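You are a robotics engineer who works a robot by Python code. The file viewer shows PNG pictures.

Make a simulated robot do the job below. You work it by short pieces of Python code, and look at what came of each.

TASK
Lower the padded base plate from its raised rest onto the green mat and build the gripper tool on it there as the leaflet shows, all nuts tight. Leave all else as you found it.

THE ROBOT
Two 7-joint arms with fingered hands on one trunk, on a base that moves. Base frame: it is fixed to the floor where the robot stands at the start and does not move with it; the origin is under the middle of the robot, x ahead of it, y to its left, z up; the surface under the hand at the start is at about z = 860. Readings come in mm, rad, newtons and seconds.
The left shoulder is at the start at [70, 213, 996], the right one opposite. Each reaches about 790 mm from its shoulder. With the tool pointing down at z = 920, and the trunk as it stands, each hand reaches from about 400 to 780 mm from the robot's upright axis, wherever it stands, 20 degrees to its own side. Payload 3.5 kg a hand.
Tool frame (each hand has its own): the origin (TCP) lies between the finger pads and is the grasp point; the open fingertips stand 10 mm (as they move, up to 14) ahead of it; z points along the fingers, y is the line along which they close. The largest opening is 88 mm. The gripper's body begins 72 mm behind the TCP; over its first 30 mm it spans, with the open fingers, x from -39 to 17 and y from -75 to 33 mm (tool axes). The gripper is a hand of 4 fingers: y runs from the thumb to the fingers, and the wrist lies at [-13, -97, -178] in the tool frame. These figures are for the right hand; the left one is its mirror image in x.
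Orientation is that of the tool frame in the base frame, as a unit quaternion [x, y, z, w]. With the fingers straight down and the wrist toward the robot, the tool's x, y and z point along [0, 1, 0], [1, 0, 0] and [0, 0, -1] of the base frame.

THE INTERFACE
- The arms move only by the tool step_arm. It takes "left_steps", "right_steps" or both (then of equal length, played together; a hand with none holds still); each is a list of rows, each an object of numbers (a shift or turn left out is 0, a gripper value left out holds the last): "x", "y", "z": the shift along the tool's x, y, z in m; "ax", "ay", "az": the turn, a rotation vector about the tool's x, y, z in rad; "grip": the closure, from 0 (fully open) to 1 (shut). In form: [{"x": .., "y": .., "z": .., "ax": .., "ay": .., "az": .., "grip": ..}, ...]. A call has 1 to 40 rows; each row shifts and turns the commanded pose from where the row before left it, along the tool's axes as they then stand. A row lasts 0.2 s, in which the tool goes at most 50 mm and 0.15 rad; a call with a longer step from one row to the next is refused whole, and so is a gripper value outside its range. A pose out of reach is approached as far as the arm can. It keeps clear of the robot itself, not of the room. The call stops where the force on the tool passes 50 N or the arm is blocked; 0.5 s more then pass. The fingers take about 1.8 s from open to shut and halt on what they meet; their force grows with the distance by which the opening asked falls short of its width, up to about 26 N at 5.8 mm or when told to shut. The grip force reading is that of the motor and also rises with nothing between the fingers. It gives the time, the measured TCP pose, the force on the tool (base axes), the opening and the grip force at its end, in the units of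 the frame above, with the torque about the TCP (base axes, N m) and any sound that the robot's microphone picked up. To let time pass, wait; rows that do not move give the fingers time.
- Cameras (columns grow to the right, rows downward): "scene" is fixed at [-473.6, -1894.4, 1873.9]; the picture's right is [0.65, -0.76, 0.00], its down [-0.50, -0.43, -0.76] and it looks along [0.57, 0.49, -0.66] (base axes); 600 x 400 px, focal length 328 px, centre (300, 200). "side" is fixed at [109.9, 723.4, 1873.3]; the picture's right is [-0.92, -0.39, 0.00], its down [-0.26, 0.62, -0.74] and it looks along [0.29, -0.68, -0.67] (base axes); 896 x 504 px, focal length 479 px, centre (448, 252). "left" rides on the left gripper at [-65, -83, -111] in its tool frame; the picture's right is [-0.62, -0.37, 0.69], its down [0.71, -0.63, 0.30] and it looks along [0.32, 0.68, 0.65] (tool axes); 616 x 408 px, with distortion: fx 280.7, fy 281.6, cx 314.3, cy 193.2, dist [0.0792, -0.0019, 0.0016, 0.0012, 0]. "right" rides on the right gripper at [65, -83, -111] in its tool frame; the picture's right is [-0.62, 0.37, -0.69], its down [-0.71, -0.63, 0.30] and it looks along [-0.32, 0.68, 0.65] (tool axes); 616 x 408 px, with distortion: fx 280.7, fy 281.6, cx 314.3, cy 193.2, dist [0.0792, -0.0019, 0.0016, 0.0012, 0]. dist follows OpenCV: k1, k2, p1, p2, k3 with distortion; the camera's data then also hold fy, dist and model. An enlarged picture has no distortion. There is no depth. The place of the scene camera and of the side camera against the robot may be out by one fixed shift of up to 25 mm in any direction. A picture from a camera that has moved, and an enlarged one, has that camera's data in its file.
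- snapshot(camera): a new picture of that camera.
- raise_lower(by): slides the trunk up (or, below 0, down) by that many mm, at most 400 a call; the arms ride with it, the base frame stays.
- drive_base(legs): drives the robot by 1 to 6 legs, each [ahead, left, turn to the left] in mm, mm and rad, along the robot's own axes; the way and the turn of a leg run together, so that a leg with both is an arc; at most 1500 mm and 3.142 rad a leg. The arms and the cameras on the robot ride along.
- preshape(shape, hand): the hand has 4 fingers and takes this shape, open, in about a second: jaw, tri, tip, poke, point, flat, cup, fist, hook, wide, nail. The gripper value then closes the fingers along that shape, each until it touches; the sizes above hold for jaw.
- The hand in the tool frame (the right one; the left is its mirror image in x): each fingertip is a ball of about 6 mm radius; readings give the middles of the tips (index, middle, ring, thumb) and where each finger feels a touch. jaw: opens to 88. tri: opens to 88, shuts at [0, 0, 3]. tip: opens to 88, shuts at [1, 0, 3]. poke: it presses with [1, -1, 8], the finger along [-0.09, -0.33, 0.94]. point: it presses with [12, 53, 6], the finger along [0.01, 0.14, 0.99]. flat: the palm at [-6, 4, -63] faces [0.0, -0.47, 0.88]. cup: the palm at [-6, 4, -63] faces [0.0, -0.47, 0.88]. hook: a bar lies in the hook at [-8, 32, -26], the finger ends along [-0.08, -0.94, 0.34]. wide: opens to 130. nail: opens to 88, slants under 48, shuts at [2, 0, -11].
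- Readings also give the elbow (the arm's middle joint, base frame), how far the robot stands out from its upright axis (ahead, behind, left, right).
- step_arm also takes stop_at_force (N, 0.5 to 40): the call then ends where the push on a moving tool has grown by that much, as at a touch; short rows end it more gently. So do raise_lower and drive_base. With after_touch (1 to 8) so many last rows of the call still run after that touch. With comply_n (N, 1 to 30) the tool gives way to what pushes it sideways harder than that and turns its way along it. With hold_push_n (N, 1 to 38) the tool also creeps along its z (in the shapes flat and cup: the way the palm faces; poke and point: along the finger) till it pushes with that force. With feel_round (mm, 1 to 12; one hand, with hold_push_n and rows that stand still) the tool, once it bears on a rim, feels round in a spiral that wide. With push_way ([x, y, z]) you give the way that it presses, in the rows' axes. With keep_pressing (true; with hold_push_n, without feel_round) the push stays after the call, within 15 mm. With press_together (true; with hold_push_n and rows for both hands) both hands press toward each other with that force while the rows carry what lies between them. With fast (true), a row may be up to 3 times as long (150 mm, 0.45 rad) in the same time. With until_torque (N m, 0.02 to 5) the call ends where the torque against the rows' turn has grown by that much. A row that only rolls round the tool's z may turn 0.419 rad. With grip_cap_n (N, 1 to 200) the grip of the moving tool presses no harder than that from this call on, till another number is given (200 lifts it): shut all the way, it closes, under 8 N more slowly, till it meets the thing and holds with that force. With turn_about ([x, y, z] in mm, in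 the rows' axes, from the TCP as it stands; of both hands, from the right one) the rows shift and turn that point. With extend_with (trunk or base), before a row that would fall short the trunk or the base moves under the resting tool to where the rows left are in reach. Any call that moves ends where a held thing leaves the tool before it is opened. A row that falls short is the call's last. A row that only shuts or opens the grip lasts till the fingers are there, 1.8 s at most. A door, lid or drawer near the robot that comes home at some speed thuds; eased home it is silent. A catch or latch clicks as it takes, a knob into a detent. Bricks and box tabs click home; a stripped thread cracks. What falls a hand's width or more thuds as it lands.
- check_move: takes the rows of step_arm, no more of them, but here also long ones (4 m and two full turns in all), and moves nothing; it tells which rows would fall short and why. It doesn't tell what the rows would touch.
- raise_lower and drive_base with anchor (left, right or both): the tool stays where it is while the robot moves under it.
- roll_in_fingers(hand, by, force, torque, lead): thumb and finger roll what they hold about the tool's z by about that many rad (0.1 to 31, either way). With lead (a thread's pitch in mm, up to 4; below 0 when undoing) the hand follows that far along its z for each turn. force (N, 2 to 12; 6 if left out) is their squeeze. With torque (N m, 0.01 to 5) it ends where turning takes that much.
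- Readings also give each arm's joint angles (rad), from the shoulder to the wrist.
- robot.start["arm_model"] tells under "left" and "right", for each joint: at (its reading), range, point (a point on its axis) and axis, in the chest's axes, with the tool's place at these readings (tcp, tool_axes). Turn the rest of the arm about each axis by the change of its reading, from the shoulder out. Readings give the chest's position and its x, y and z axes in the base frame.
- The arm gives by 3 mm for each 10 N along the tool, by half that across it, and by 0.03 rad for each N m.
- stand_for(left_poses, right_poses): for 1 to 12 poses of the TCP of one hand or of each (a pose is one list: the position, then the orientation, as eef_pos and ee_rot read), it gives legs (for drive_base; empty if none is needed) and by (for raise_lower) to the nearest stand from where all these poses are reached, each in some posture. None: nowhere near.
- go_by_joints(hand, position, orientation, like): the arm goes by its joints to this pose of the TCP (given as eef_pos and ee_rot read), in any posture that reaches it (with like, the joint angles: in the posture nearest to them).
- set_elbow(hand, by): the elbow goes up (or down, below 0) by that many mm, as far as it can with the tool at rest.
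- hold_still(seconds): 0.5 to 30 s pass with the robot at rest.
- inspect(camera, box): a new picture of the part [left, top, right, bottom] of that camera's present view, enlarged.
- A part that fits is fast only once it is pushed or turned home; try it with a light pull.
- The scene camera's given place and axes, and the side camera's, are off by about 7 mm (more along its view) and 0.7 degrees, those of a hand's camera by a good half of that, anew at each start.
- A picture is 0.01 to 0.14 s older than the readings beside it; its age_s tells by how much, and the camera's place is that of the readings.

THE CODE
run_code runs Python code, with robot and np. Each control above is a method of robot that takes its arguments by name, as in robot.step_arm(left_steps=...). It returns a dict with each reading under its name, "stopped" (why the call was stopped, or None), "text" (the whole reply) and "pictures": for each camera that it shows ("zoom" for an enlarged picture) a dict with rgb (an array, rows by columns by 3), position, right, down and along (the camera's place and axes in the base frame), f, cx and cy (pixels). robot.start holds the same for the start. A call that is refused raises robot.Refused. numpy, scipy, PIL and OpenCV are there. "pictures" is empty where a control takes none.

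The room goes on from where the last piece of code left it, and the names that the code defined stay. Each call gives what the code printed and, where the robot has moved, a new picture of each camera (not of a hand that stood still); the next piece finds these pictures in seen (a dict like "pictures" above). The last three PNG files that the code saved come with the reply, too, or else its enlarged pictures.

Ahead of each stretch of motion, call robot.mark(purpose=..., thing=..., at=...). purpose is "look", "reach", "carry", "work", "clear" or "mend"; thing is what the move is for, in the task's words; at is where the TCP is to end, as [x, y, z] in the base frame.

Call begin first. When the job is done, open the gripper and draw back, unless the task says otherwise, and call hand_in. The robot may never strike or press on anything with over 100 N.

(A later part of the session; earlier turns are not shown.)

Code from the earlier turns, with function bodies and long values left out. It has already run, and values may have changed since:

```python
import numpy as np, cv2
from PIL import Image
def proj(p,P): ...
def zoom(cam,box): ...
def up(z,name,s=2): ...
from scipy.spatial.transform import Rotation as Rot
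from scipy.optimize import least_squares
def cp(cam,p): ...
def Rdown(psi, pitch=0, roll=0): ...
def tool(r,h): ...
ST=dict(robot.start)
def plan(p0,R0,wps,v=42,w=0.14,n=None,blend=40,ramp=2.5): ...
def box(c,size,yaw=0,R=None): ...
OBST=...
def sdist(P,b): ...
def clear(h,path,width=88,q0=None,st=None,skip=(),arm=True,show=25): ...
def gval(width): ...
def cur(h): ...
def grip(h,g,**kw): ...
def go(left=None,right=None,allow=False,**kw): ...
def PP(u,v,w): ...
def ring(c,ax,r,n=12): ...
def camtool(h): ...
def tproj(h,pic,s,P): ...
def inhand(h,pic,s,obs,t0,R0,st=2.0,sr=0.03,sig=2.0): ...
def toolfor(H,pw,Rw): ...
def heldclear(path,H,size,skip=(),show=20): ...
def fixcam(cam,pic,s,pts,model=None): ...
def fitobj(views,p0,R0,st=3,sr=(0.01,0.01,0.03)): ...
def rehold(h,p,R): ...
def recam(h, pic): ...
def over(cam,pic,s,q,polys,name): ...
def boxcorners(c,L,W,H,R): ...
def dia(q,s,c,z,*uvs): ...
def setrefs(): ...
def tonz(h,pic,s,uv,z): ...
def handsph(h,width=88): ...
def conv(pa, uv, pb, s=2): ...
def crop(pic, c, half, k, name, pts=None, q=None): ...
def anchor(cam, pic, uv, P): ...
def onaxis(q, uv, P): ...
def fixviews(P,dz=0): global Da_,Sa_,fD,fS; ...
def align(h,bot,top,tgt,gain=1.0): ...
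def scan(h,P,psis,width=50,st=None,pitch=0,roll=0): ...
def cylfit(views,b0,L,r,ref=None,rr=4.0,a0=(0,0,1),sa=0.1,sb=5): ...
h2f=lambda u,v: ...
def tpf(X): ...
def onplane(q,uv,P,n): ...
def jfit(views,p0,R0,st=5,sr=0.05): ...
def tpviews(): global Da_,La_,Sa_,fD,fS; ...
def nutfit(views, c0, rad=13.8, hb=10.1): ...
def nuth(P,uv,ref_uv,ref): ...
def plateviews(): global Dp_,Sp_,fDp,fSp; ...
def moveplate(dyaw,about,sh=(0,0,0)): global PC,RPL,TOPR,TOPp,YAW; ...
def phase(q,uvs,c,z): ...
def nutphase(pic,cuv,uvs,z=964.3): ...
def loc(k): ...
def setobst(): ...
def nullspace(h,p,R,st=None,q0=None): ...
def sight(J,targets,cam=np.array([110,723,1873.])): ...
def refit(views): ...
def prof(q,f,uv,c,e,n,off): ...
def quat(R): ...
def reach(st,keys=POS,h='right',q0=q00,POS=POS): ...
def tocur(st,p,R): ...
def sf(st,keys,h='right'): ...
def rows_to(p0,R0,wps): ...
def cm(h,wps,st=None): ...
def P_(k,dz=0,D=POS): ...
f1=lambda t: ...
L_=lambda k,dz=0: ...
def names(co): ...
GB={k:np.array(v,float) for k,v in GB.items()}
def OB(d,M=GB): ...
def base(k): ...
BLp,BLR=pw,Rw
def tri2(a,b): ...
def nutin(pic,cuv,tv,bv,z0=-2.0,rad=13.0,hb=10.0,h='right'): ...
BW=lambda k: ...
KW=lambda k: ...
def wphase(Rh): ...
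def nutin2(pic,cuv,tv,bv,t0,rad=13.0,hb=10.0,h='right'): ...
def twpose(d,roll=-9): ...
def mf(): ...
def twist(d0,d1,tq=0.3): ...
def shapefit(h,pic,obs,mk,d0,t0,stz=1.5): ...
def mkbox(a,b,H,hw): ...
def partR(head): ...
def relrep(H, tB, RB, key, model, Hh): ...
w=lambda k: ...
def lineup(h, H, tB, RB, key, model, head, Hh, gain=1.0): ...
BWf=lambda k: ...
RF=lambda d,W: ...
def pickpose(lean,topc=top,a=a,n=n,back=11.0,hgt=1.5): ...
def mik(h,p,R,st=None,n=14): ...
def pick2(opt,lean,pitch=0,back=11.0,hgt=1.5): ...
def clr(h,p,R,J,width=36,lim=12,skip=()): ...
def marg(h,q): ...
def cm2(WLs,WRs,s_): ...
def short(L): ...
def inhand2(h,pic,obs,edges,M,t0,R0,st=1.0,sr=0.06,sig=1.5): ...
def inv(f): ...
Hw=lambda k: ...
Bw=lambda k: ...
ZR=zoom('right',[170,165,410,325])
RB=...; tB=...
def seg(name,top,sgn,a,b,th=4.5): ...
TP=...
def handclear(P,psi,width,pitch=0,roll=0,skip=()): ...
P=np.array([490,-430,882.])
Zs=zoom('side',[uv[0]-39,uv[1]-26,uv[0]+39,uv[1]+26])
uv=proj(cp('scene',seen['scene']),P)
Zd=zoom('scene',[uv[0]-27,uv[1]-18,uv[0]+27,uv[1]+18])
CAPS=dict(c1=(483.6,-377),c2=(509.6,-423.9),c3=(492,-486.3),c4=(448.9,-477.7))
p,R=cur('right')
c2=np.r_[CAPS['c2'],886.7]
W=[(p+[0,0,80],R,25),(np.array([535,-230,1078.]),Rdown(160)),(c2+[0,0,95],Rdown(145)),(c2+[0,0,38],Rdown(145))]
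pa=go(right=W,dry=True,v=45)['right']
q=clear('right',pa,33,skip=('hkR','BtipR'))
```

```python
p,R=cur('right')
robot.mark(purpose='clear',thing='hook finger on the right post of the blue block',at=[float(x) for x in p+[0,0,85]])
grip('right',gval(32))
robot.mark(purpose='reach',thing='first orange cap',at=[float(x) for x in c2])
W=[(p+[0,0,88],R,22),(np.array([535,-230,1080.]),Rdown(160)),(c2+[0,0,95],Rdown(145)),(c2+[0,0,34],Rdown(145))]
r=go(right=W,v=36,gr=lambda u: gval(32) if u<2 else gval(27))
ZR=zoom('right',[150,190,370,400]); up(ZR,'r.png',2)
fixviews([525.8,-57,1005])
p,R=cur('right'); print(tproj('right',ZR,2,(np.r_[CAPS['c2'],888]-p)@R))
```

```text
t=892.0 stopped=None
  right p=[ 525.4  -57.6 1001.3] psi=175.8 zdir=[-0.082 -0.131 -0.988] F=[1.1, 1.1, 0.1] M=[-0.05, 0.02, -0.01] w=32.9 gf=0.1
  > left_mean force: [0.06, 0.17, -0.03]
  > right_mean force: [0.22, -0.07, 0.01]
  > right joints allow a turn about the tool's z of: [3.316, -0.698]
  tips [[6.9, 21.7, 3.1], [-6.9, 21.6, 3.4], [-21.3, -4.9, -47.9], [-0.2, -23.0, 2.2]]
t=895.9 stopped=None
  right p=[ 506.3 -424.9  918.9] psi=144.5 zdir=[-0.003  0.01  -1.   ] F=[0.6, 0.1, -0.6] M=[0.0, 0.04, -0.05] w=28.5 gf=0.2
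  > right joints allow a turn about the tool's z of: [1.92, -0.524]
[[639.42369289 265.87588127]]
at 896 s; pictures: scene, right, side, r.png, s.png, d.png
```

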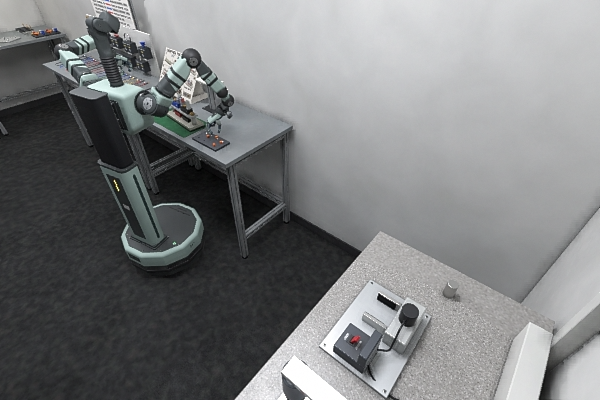

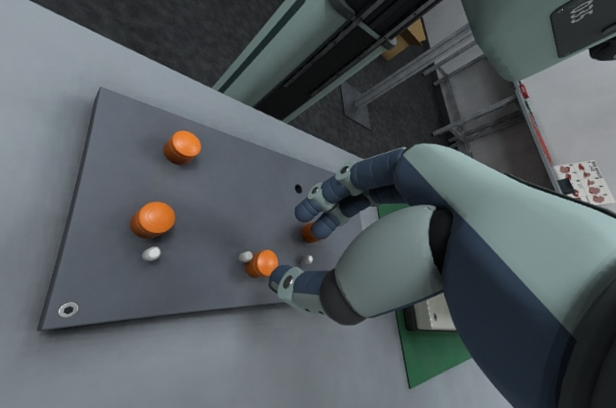

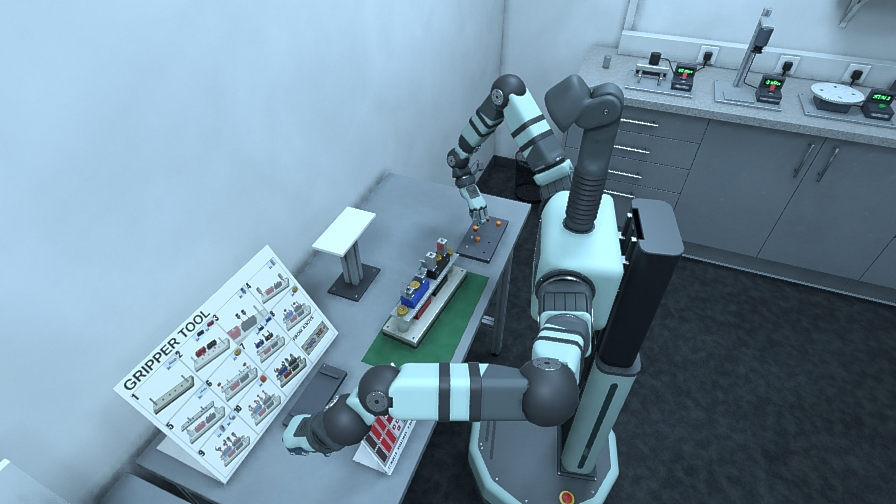

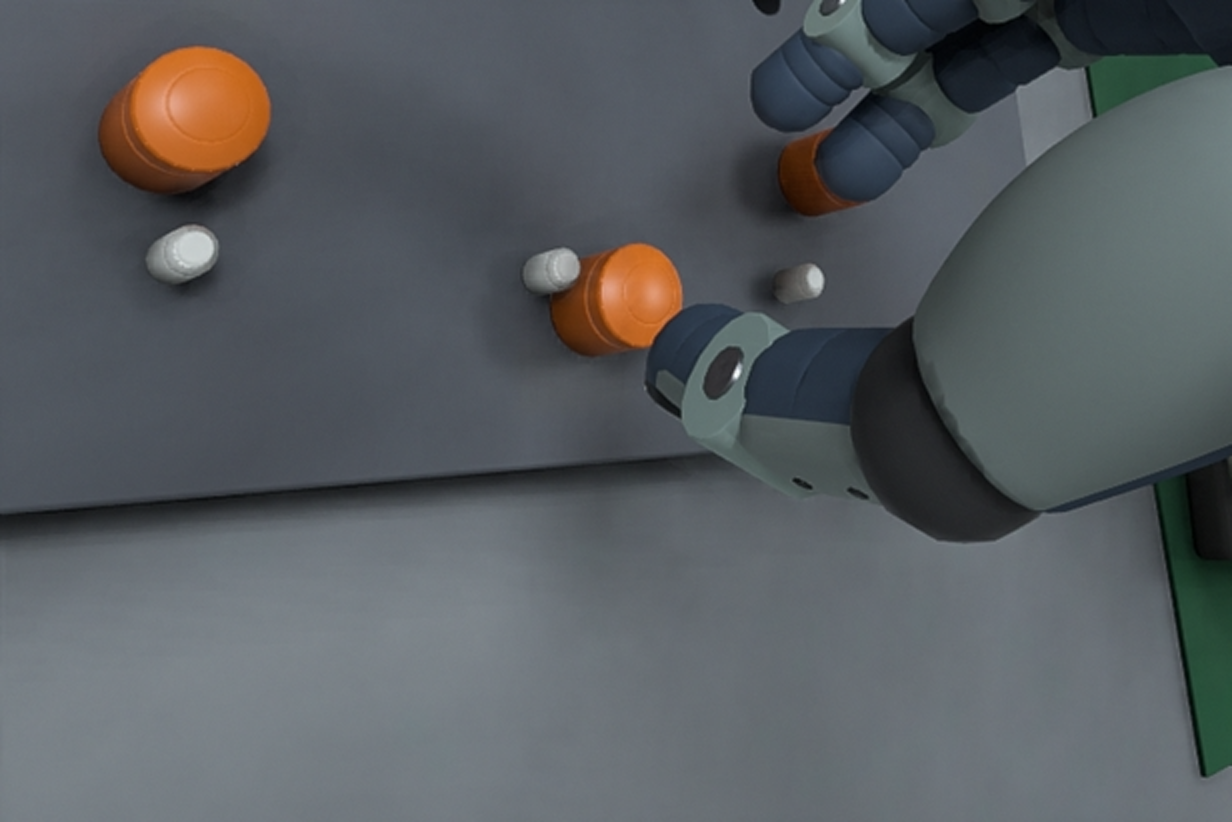

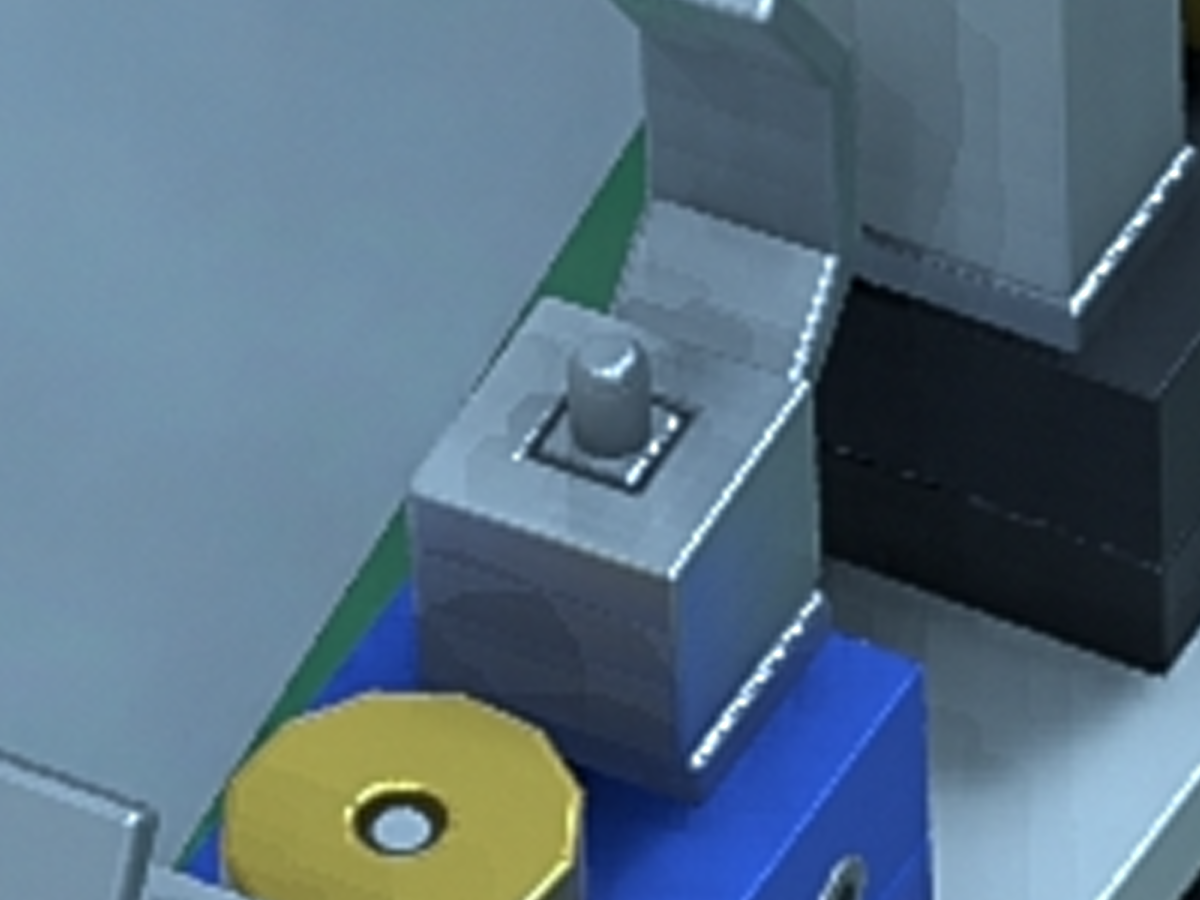

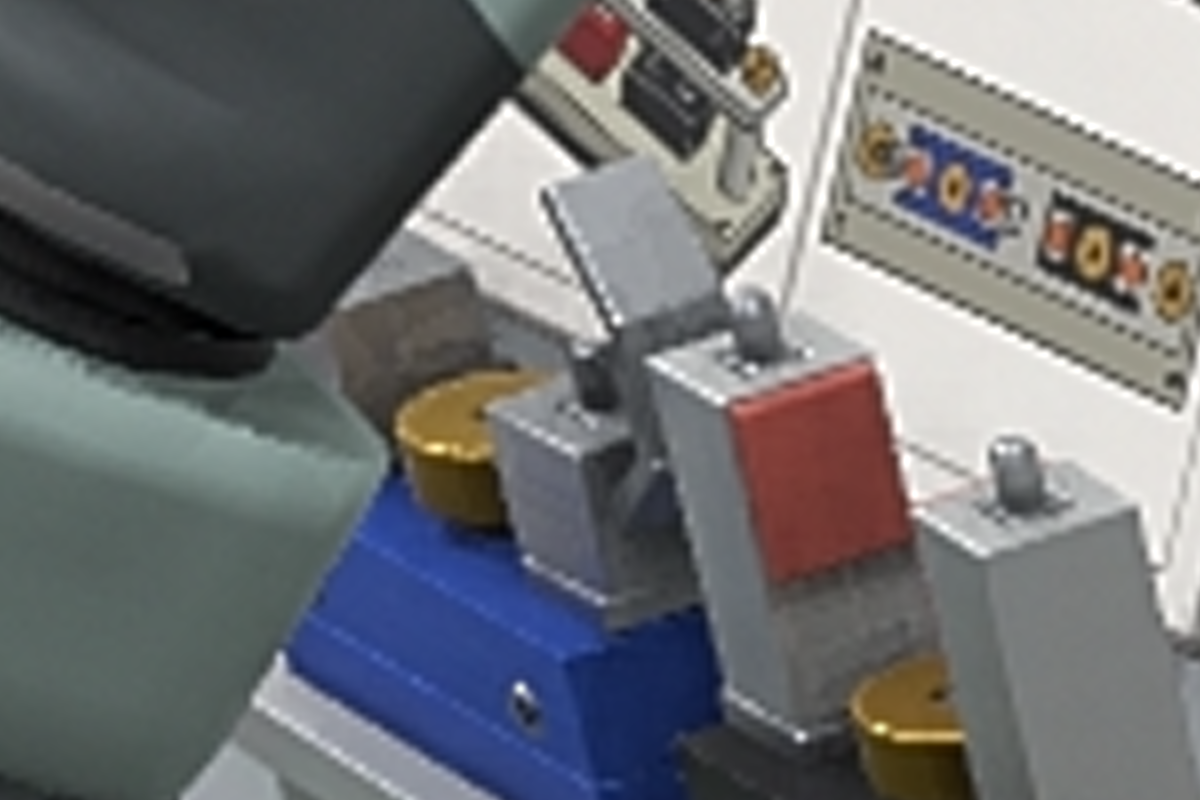

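```python
p,R=tool(ST,'right')
pts=[(np.array([507.3,-484,881.]),(197,245)),(np.array([505.6,-434.2,881.]),(567,265)),(np.array([504.3,-384.2,881.]),(816,280)),(np.array([492,-486.3,888.]),(208,103)),(np.array([509.6,-423.9,888.]),(650,297))]
O=np.array([509.6,-423.9,888.])
tT,RT=inhand('right',ZR,2,[(a-O,b) for a,b in pts],R.T@(O-p),R.T,st=3,sr=0.008,sig=2)
print('prior',R.T@(O-p))
from scipy.spatial import ConvexHull
def omask(pic):
    a=pic['rgb'].astype(np.float32); a=cv2.resize(a,None,fx=2,fy=2,interpolation=cv2.INTER_CUBIC); a=cv2.GaussianBlur(a,(0,0),1.0)
    m=((a[...,0]-a[...,2])>0.42*(a[...,0]+8))&((a[...,0]-a[...,1])>0.27*a[...,0])&(a[...,0]>35)
    return m.astype(np.uint8),a
CP=dict(r=7.25,h=13.,e=1.6,rd=4.0)
def capsil(h,pic,t,ax,cp_=None):
    c=cp_ or CP; ax=np.array(ax)/np.linalg.norm(ax); u=np.cross(ax,[0,1,0]); u/=np.linalg.norm(u); v=np.cross(ax,u); th=np.linspace(0,2*np.pi,72,endpoint=False)
    ring=np.cos(th)[:,None]*u+np.sin(th)[:,None]*v
    P=np.vstack([t+ring*c['rd'],t+ax*c['e']+ring*c['r'],t+ax*c['h']+ring*c['r']])   # t = top centre, ax points down the cap
    U=tproj(h,pic,2,P); return U,ConvexHull(U)
def capfit(pic,t0,ax0=(0,0,1),st=(3,3,1.0),sa=0.01,h='right',name='r.png',excl=None,shape=False):
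    m,a=omask(pic); n,lab=cv2.connectedComponents(m); U,H=capsil(h,pic,np.array(t0,float),ax0); c=U.mean(0); rad=np.linalg.norm(U-c,axis=1).max()
    ys,xs=np.nonzero(m); near=np.hypot(xs-c[0],ys-c[1])<rad*0.9; ids,cn=np.unique(lab[ys[near],xs[near]],return_counts=True)
    mm=np.isin(lab,ids[cn>0.1*cn.max()]).astype(np.uint8); B=np.vstack([k[:,0] for k in cv2.findContours(mm,cv2.RETR_EXTERNAL,cv2.CHAIN_APPROX_NONE)[0]]).astype(float)
    Hh=ConvexHull(B); B=B[(B@Hh.equations[:,:2].T+Hh.equations[:,2]).max(1)>-1.6][::2]
    if excl is not None: B=B[~excl(B[:,0],B[:,1])]
    def get(x):
        c=dict(CP)
        if shape: c['r']+=x[5]; c['h']+=x[6]; c['e']+=x[7]
        return np.array(t0)+x[:3],np.array(ax0)+[x[3],x[4],0],c
    def res(x):
        U,H=capsil(h,pic,*get(x)); d=(B@H.equations[:,:2].T+H.equations[:,2]).max(1)+0.5
        d=np.where(d<0,-1.2*np.sqrt(2*np.log1p((d/1.2)**2/2)),d)
        return np.r_[d/1.0*np.sqrt(25/len(B)),x[:3]/np.array(st),x[3:5]/sa,x[5:]/1.0]
    x=np.zeros(8 if shape else 5)
    so=least_squares(res,x,x_scale=[1,1,1,.03,.03]+[1]*(len(x)-5),diff_step=None); t,ax,c=get(so.x); ax=ax/np.linalg.norm(ax)
    U,H=capsil(h,pic,t,ax,c); im=np.ascontiguousarray(cv2.resize(pic['rgb'],None,fx=2,fy=2,interpolation=cv2.INTER_CUBIC))
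    cv2.polylines(im,[np.round(U[H.vertices]).astype(np.int32)],True,(0,255,0),1); cv2.circle(im,tuple(np.round(tproj(h,pic,2,t)[0]).astype(int)),2,(0,0,255),-1)
    for b in B: im[int(b[1]),int(b[0])]=(255,255,0)
    if name: Image.fromarray(im).save(name)
    sd=np.sqrt(np.diag(np.linalg.inv(so.jac.T@so.jac)))
    print('cap top',t.round(2),'axis',ax.round(3),'rms',np.sqrt(np.mean(so.fun[:len(B)]**2)*len(B)/25).round(2),'sd',sd[:3].round(2),np.degrees(sd[3:5]).round(1),c if shape else '')
    return t,ax
dn=RT@[0,0,-1]
capfit(ZR,tT+RT@(np.array([492,-486.3,888.])-O),dn,st=(3,3,.2),shape=True,name='r3.png')
capfit(ZR,tT,dn,st=(3,3,.2),shape=True)
```

```text
inhand t [-2.7 -3.2 30. ] rot [-0.3 -0.1  0.6] res px [-4.  2. -1.  1. -1.  1.  4.  0.  2. -5.]
prior [-2.53348788 -2.35290463 30.89895272]
cap top [ 58.72 -25.06  29.68] axis [ 0.008 -0.     1.   ] rms 0.8 sd [0.06 0.3  0.2 ] [0.4 0.6] {'r': np.float64(7.503091996943246), 'h': np.float64(13.368678820122957), 'e': np.float64(1.2142151851773195), 'rd': 4.0}
cap top [-1.78 -4.09 29.99] axis [ 0.005 -0.001  1.   ] rms 0.85 sd [0.34 0.39 0.2 ] [0.5 0.5] {'r': np.float64(7.3460898789081766), 'h': np.float64(13.73664020838343), 'e': np.float64(0.8971224647478627), 'rd': 4.0}
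at 896 s; pictures: r3.png, r.png
```

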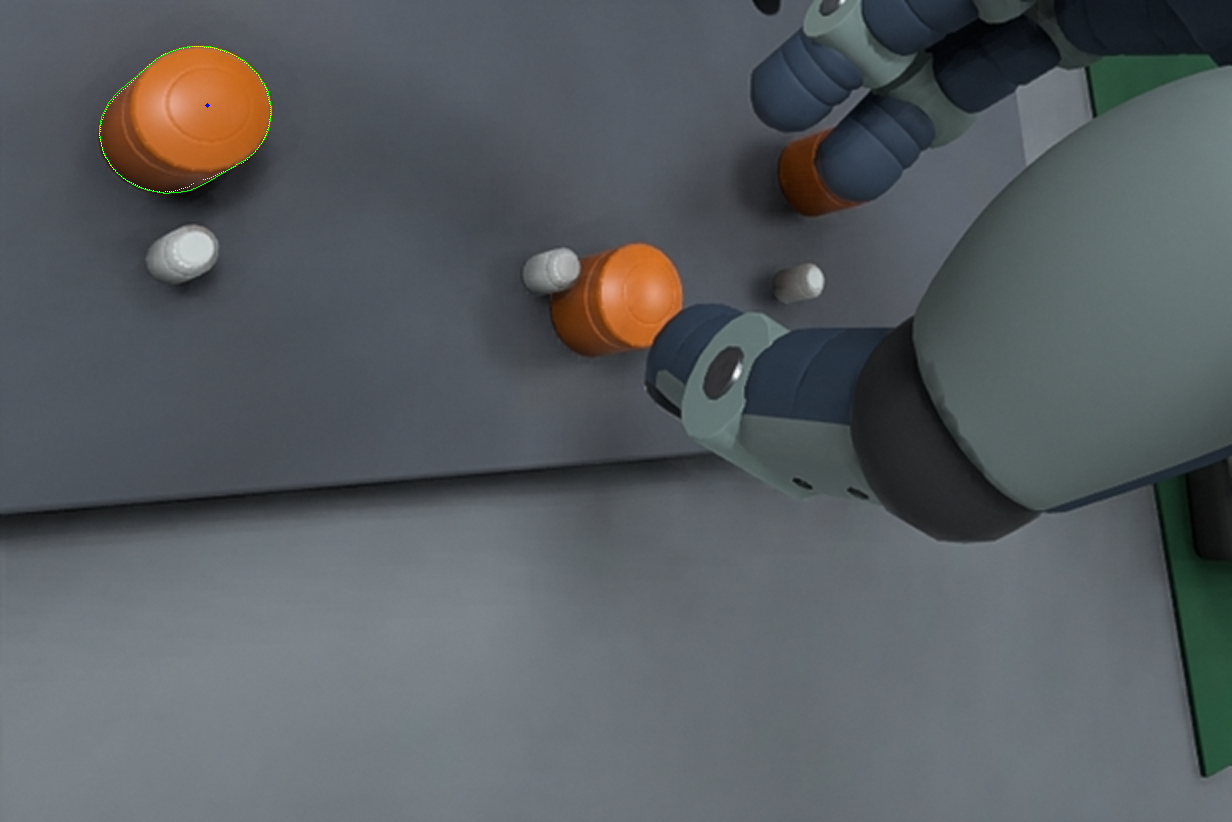

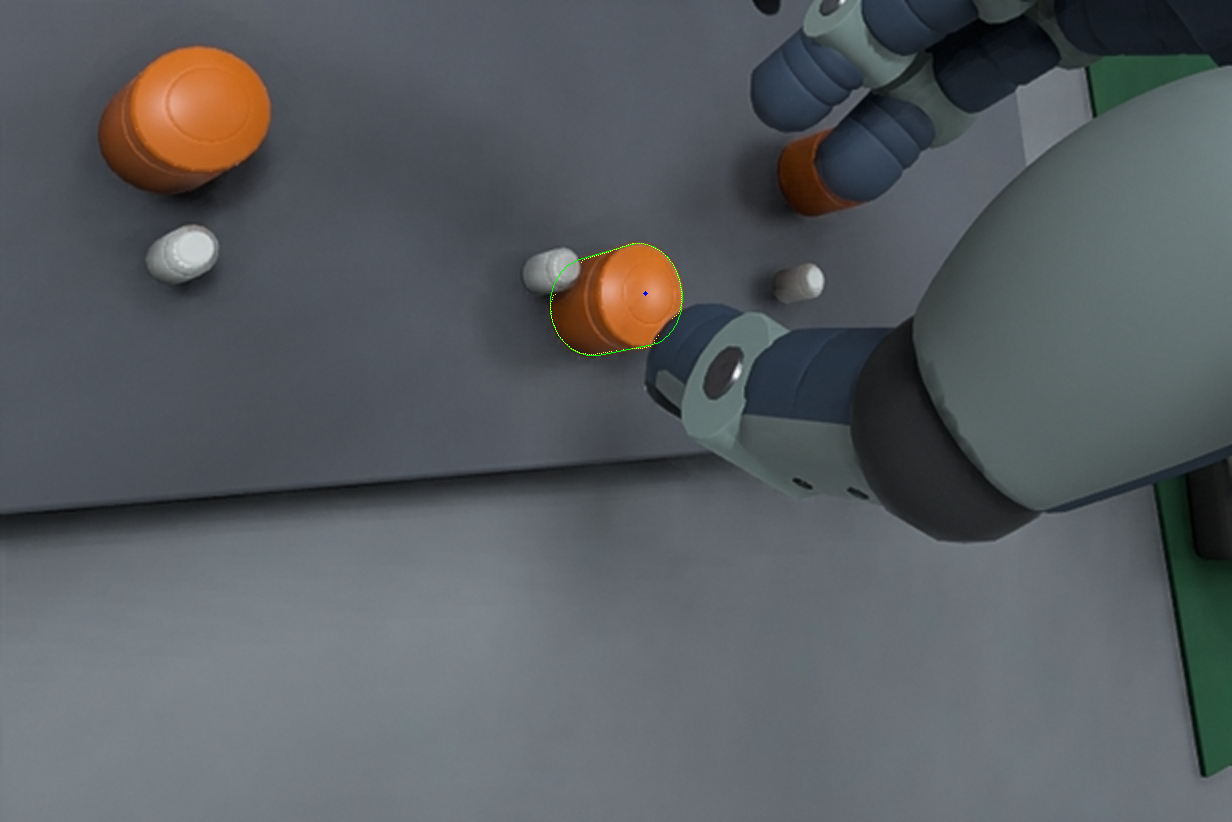

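```python
CP.update(r=7.42,h=13.55,e=1.15)
t,ax=capfit(ZR,tT,dn,st=(3,3,.5),name=None)
def down_to_cap(t,psi,ztop=-2.0):
    pm,Rm=tool(ST,'right'); p,R=cur('right')
    d=Rm@t; Rg=Rdown(psi); tgt=p+d-Rg@np.array([0,0.5,ztop])
    robot.mark(purpose='reach',thing='orange cap',at=[float(x) for x in tgt])
    return go(right=[(tgt+[0,0,16],Rg,6),(tgt,Rg)],v=5,stop_at_force=2.5,allow=True)
r=down_to_cap(t,145)
ZR=zoom('right',[220,185,380,292])
t,ax=capfit(ZR,(0,0.5,-2),dn,st=(3,3,1.0))
```

```text
cap top [-1.77 -4.1  29.88] axis [ 0.007 -0.002  1.   ] rms 0.93 sd [0.19 0.22 0.37] [0.5 0.5] 
t=898.3 stopped=None
  right p=[ 512.1 -426.6  887.5] psi=144.5 zdir=[-0.     0.009 -1.   ] F=[-0.3, -0.6, -0.7] M=[0.01, 0.0, -0.01] w=28.5 gf=0.0
  > right joints allow a turn about the tool's z of: [2.094, -0.524]
cap top [ 1.38  1.75 -2.6 ] axis [0.01  0.002 1.   ] rms 1.35 sd [0.14 0.18 0.22] [0.4 0.4]
at 898 s; pictures: scene, right, side, r.png
```

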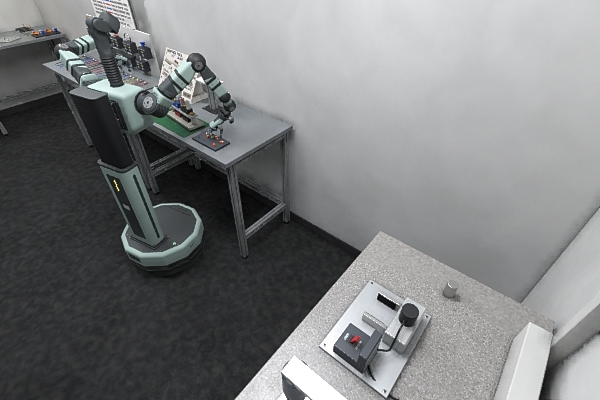

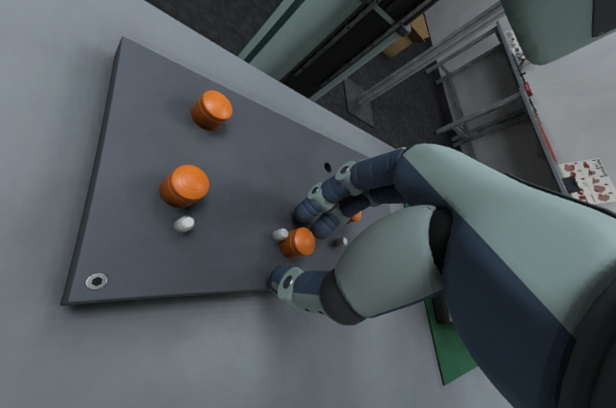

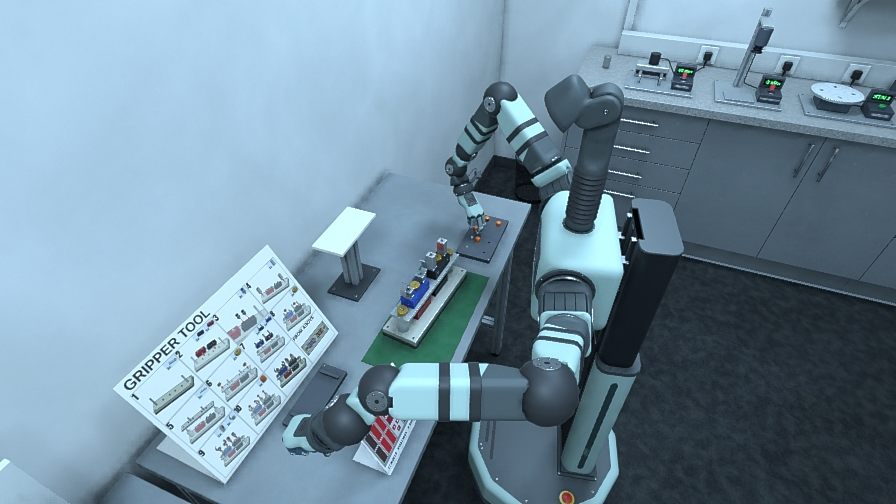

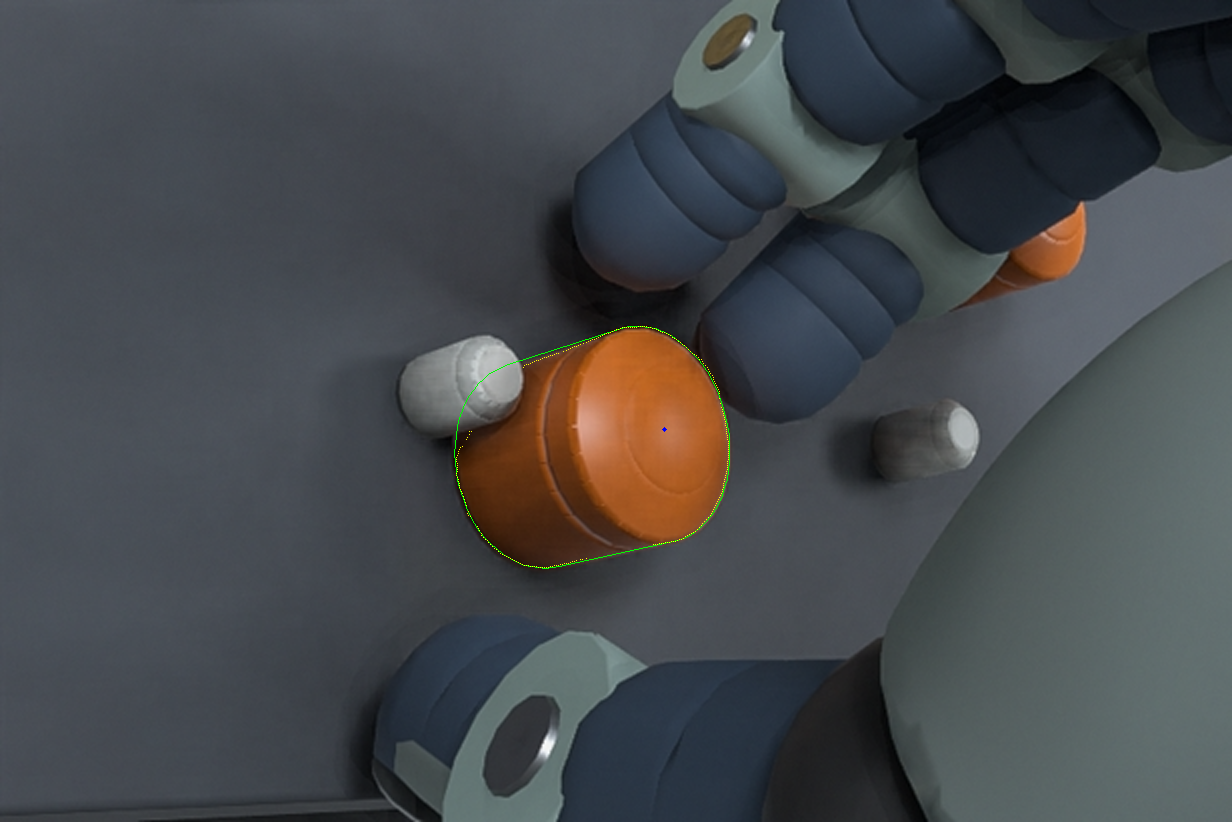

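```python
grip('right',1.0,grip_cap_n=6)
ZR=zoom('right',[220,185,380,292])
t,ax=capfit(ZR,(0,0.5,-2.3),dn,st=(3,3,0.7),sa=0.05)
```

```text
t=900.7 stopped=None
  right p=[ 512.  -426.5  887.4] psi=144.6 zdir=[-0.001  0.006 -1.   ] F=[-0.8, -0.3, 0.1] M=[0.0, 0.0, 0.03] w=8.6 gf=5.4
  > left_mean force: [-0.05, 0.12, 0.26]
  > right_mean force: [-0.01, 0.05, 0.4]
  > right_touch: [[3.9, 4.6, 3.6], [-4.8, 5.2, 1.2], -, [-0.3, -7.9, 2.3]]
  > right joints allow a turn about the tool's z of: [2.094, -0.524]
  tips [[7.0, 8.2, 3.0], [-7.1, 8.7, 2.6], [-21.5, -3.8, -52.6], [0.7, -13.1, 2.4]]
cap top [-0.16 -1.67 -2.49] axis [-0.032  0.055  0.998] rms 1.09 sd [0.26 0.34 0.27] [0.9 1.3]
at 901 s; pictures: scene, right, side, r.png
```

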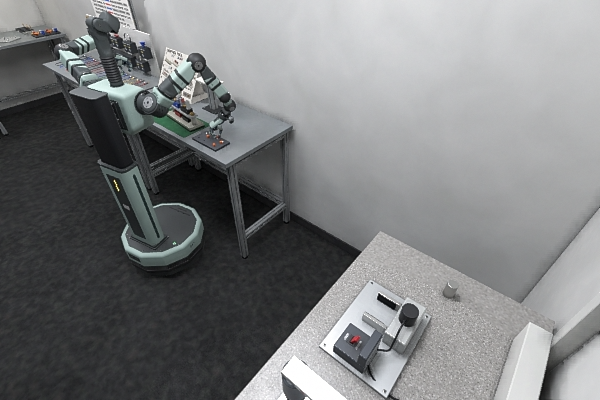

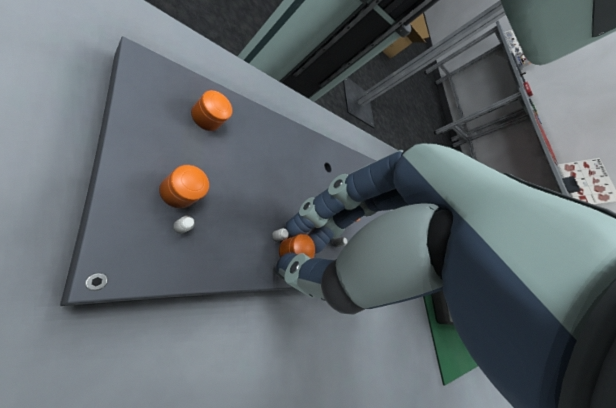

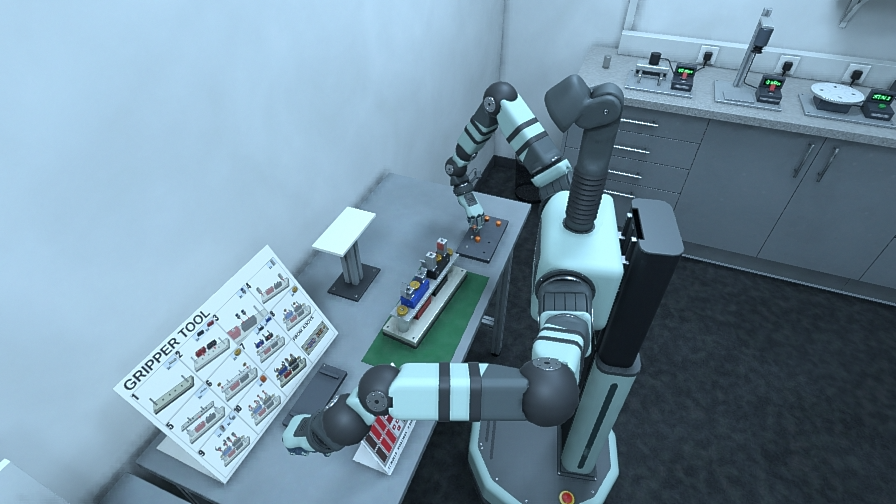

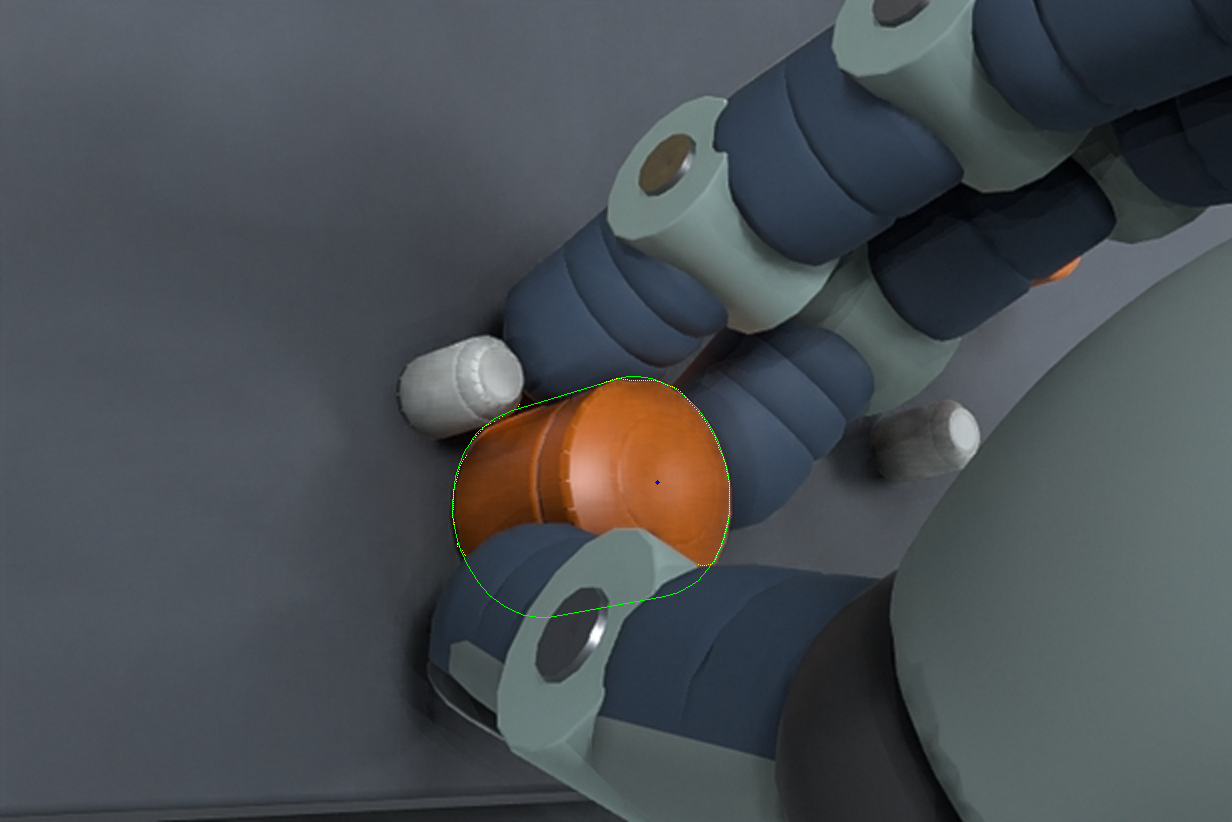

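```python
p,R=cur('right')
vv=Rot.from_euler('z',-4.1,degrees=True).apply([0,1,0]); uu=Rot.from_euler('z',-4.1,degrees=True).apply([1,0,0])
T=TP['BR']+vv*4
W=[(p+[0,0,45],R,15),(np.array([525,-300,1060.]),Rdown(153)),(np.r_[T[:2],1085]-vv*70,Rdown(165)),(np.r_[T[:2],1082],Rdown(168),15),(np.r_[T[:2],1056],Rdown(168))]
pa=plan(p,R,W,v=8); q=clear('right',pa,15,skip=('c2','pin2','tray')); print(q.round(2))
robot.mark(purpose='carry',thing='first orange cap onto the right post of the blue block',at=[float(x) for x in TP['BR']+[0,0,2.5]])
r=go(right=W,v=32)
ZR=zoom('right',[170,165,410,325])
t,ax=capfit(ZR,t,ax,st=(2,2,0.7),sa=0.05)
```

```text
right ikerr 0.2 {'table': (21, 'tip', 0), 'c1': (22, 'finger', 0), 'BRa3': (14, 'tip', 63), 'pin1': (19, 'tip', 0)}
[ 2.34  0.06  0.66  1.45 -0.22 -1.4  -1.92]
t=904.8 stopped=None
  right p=[ 525.   -54.2 1054.4] psi=167.5 zdir=[ 0.001  0.006 -1.   ] F=[-0.2, 0.4, -0.2] M=[0.01, 0.02, 0.0] w=7.5 gf=6.1
  > right_touch: [[4.2, 4.8, 2.4], [-5.0, 5.5, 3.8], -, [-0.6, -7.7, 3.1]]
  > right joints allow a turn about the tool's z of: [3.316, -1.047]
cap top [-1.16 -1.2  -2.04] axis [-0.074  0.061  0.995] rms 1.05 sd [0.34 0.47 0.39] [1.1 1.8]
at 905 s; pictures: scene, right, side, r.png
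```

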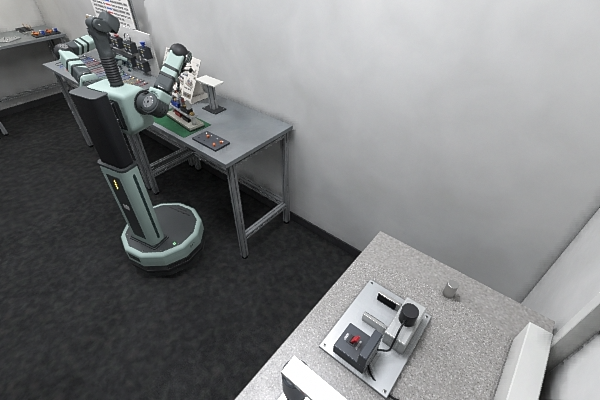

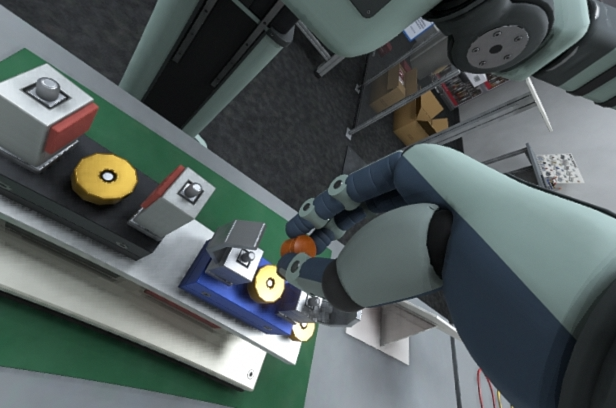

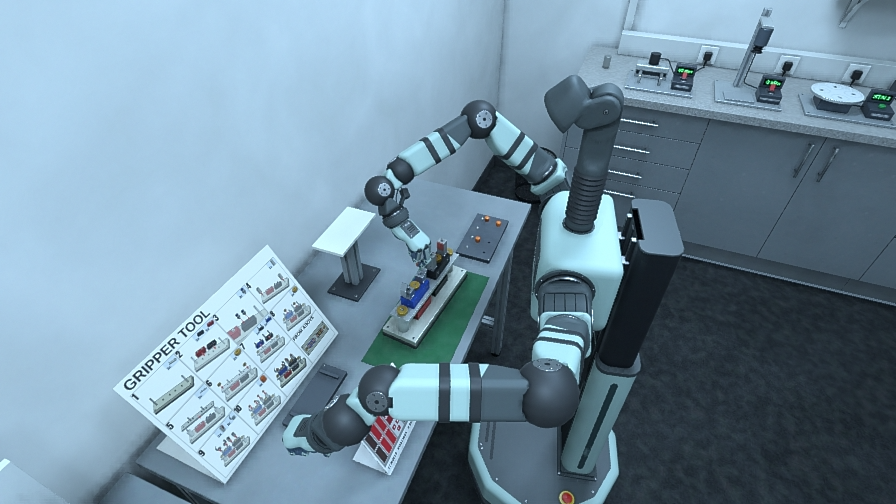

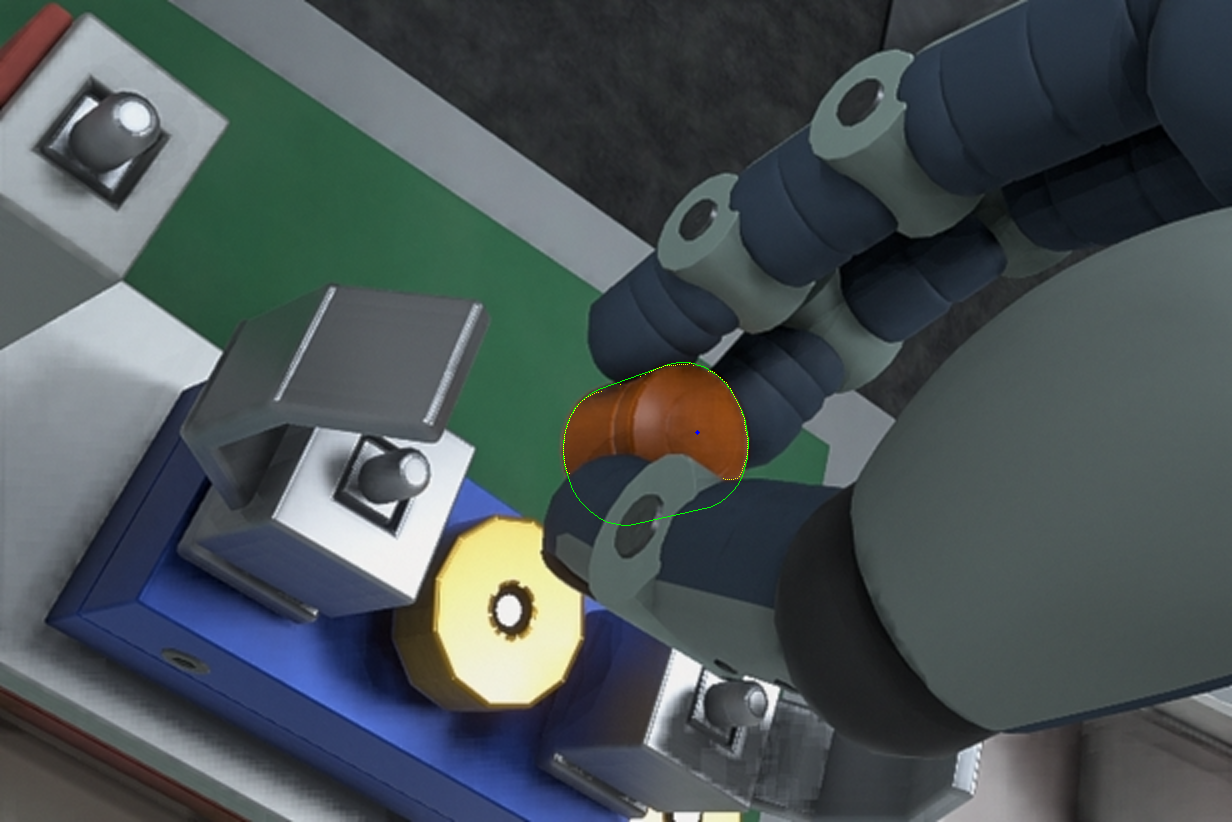

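```python
GB['cRFR']=np.array([10.6,-41.7,23.8]); GB['cRFL']=np.array([10.6,-20.5,23.8]); GB['cRNL']=np.array([-10.6,-20.5,23.8])
pm,Rm=tool(ST,'right')
tB,RB=inhand('right',ZR,2,OB(dict(tFR=(139,603),bFR=(47,622),scrFR=(185,660),tipR=(417,468),tipL=(755,703),KtipL=(135,115),cRFR=(272,519),cRFL=(415,600),cRNL=(475,447))),Rm.T@(BLp-pm),Rm.T@BLR,st=3,sr=0.012,sig=2)
tip=tB+RB@GB['tipR']; cb=t+ax*13.55
print('tip (tool)',tip.round(2),'cap bottom',cb.round(2),'rel in block axes',(RB.T@(cb-tip)).round(2),'tip world',pm+Rm@tip)
fixviews(pm+[0,0,-15])
```

```text
inhand t [-25.9   3.1  75.3] rot [ 0.6  0.7 -0.2] res px [ 2. -2. -3. -0.  4.  0.  2.  2.  3. -3.  0. -0. -2. -4. -6.  2. -1.  4.]
tip (tool) [ 4.09 -1.6  42.02] cap bottom [-2.16 -0.38 11.45] rel in block axes [-1.00e-02  5.71e+00  3.07e+01] tip world [ 525.70007004  -58.30670164 1012.35959957]
at 905 s; pictures: s.png, d.png
```

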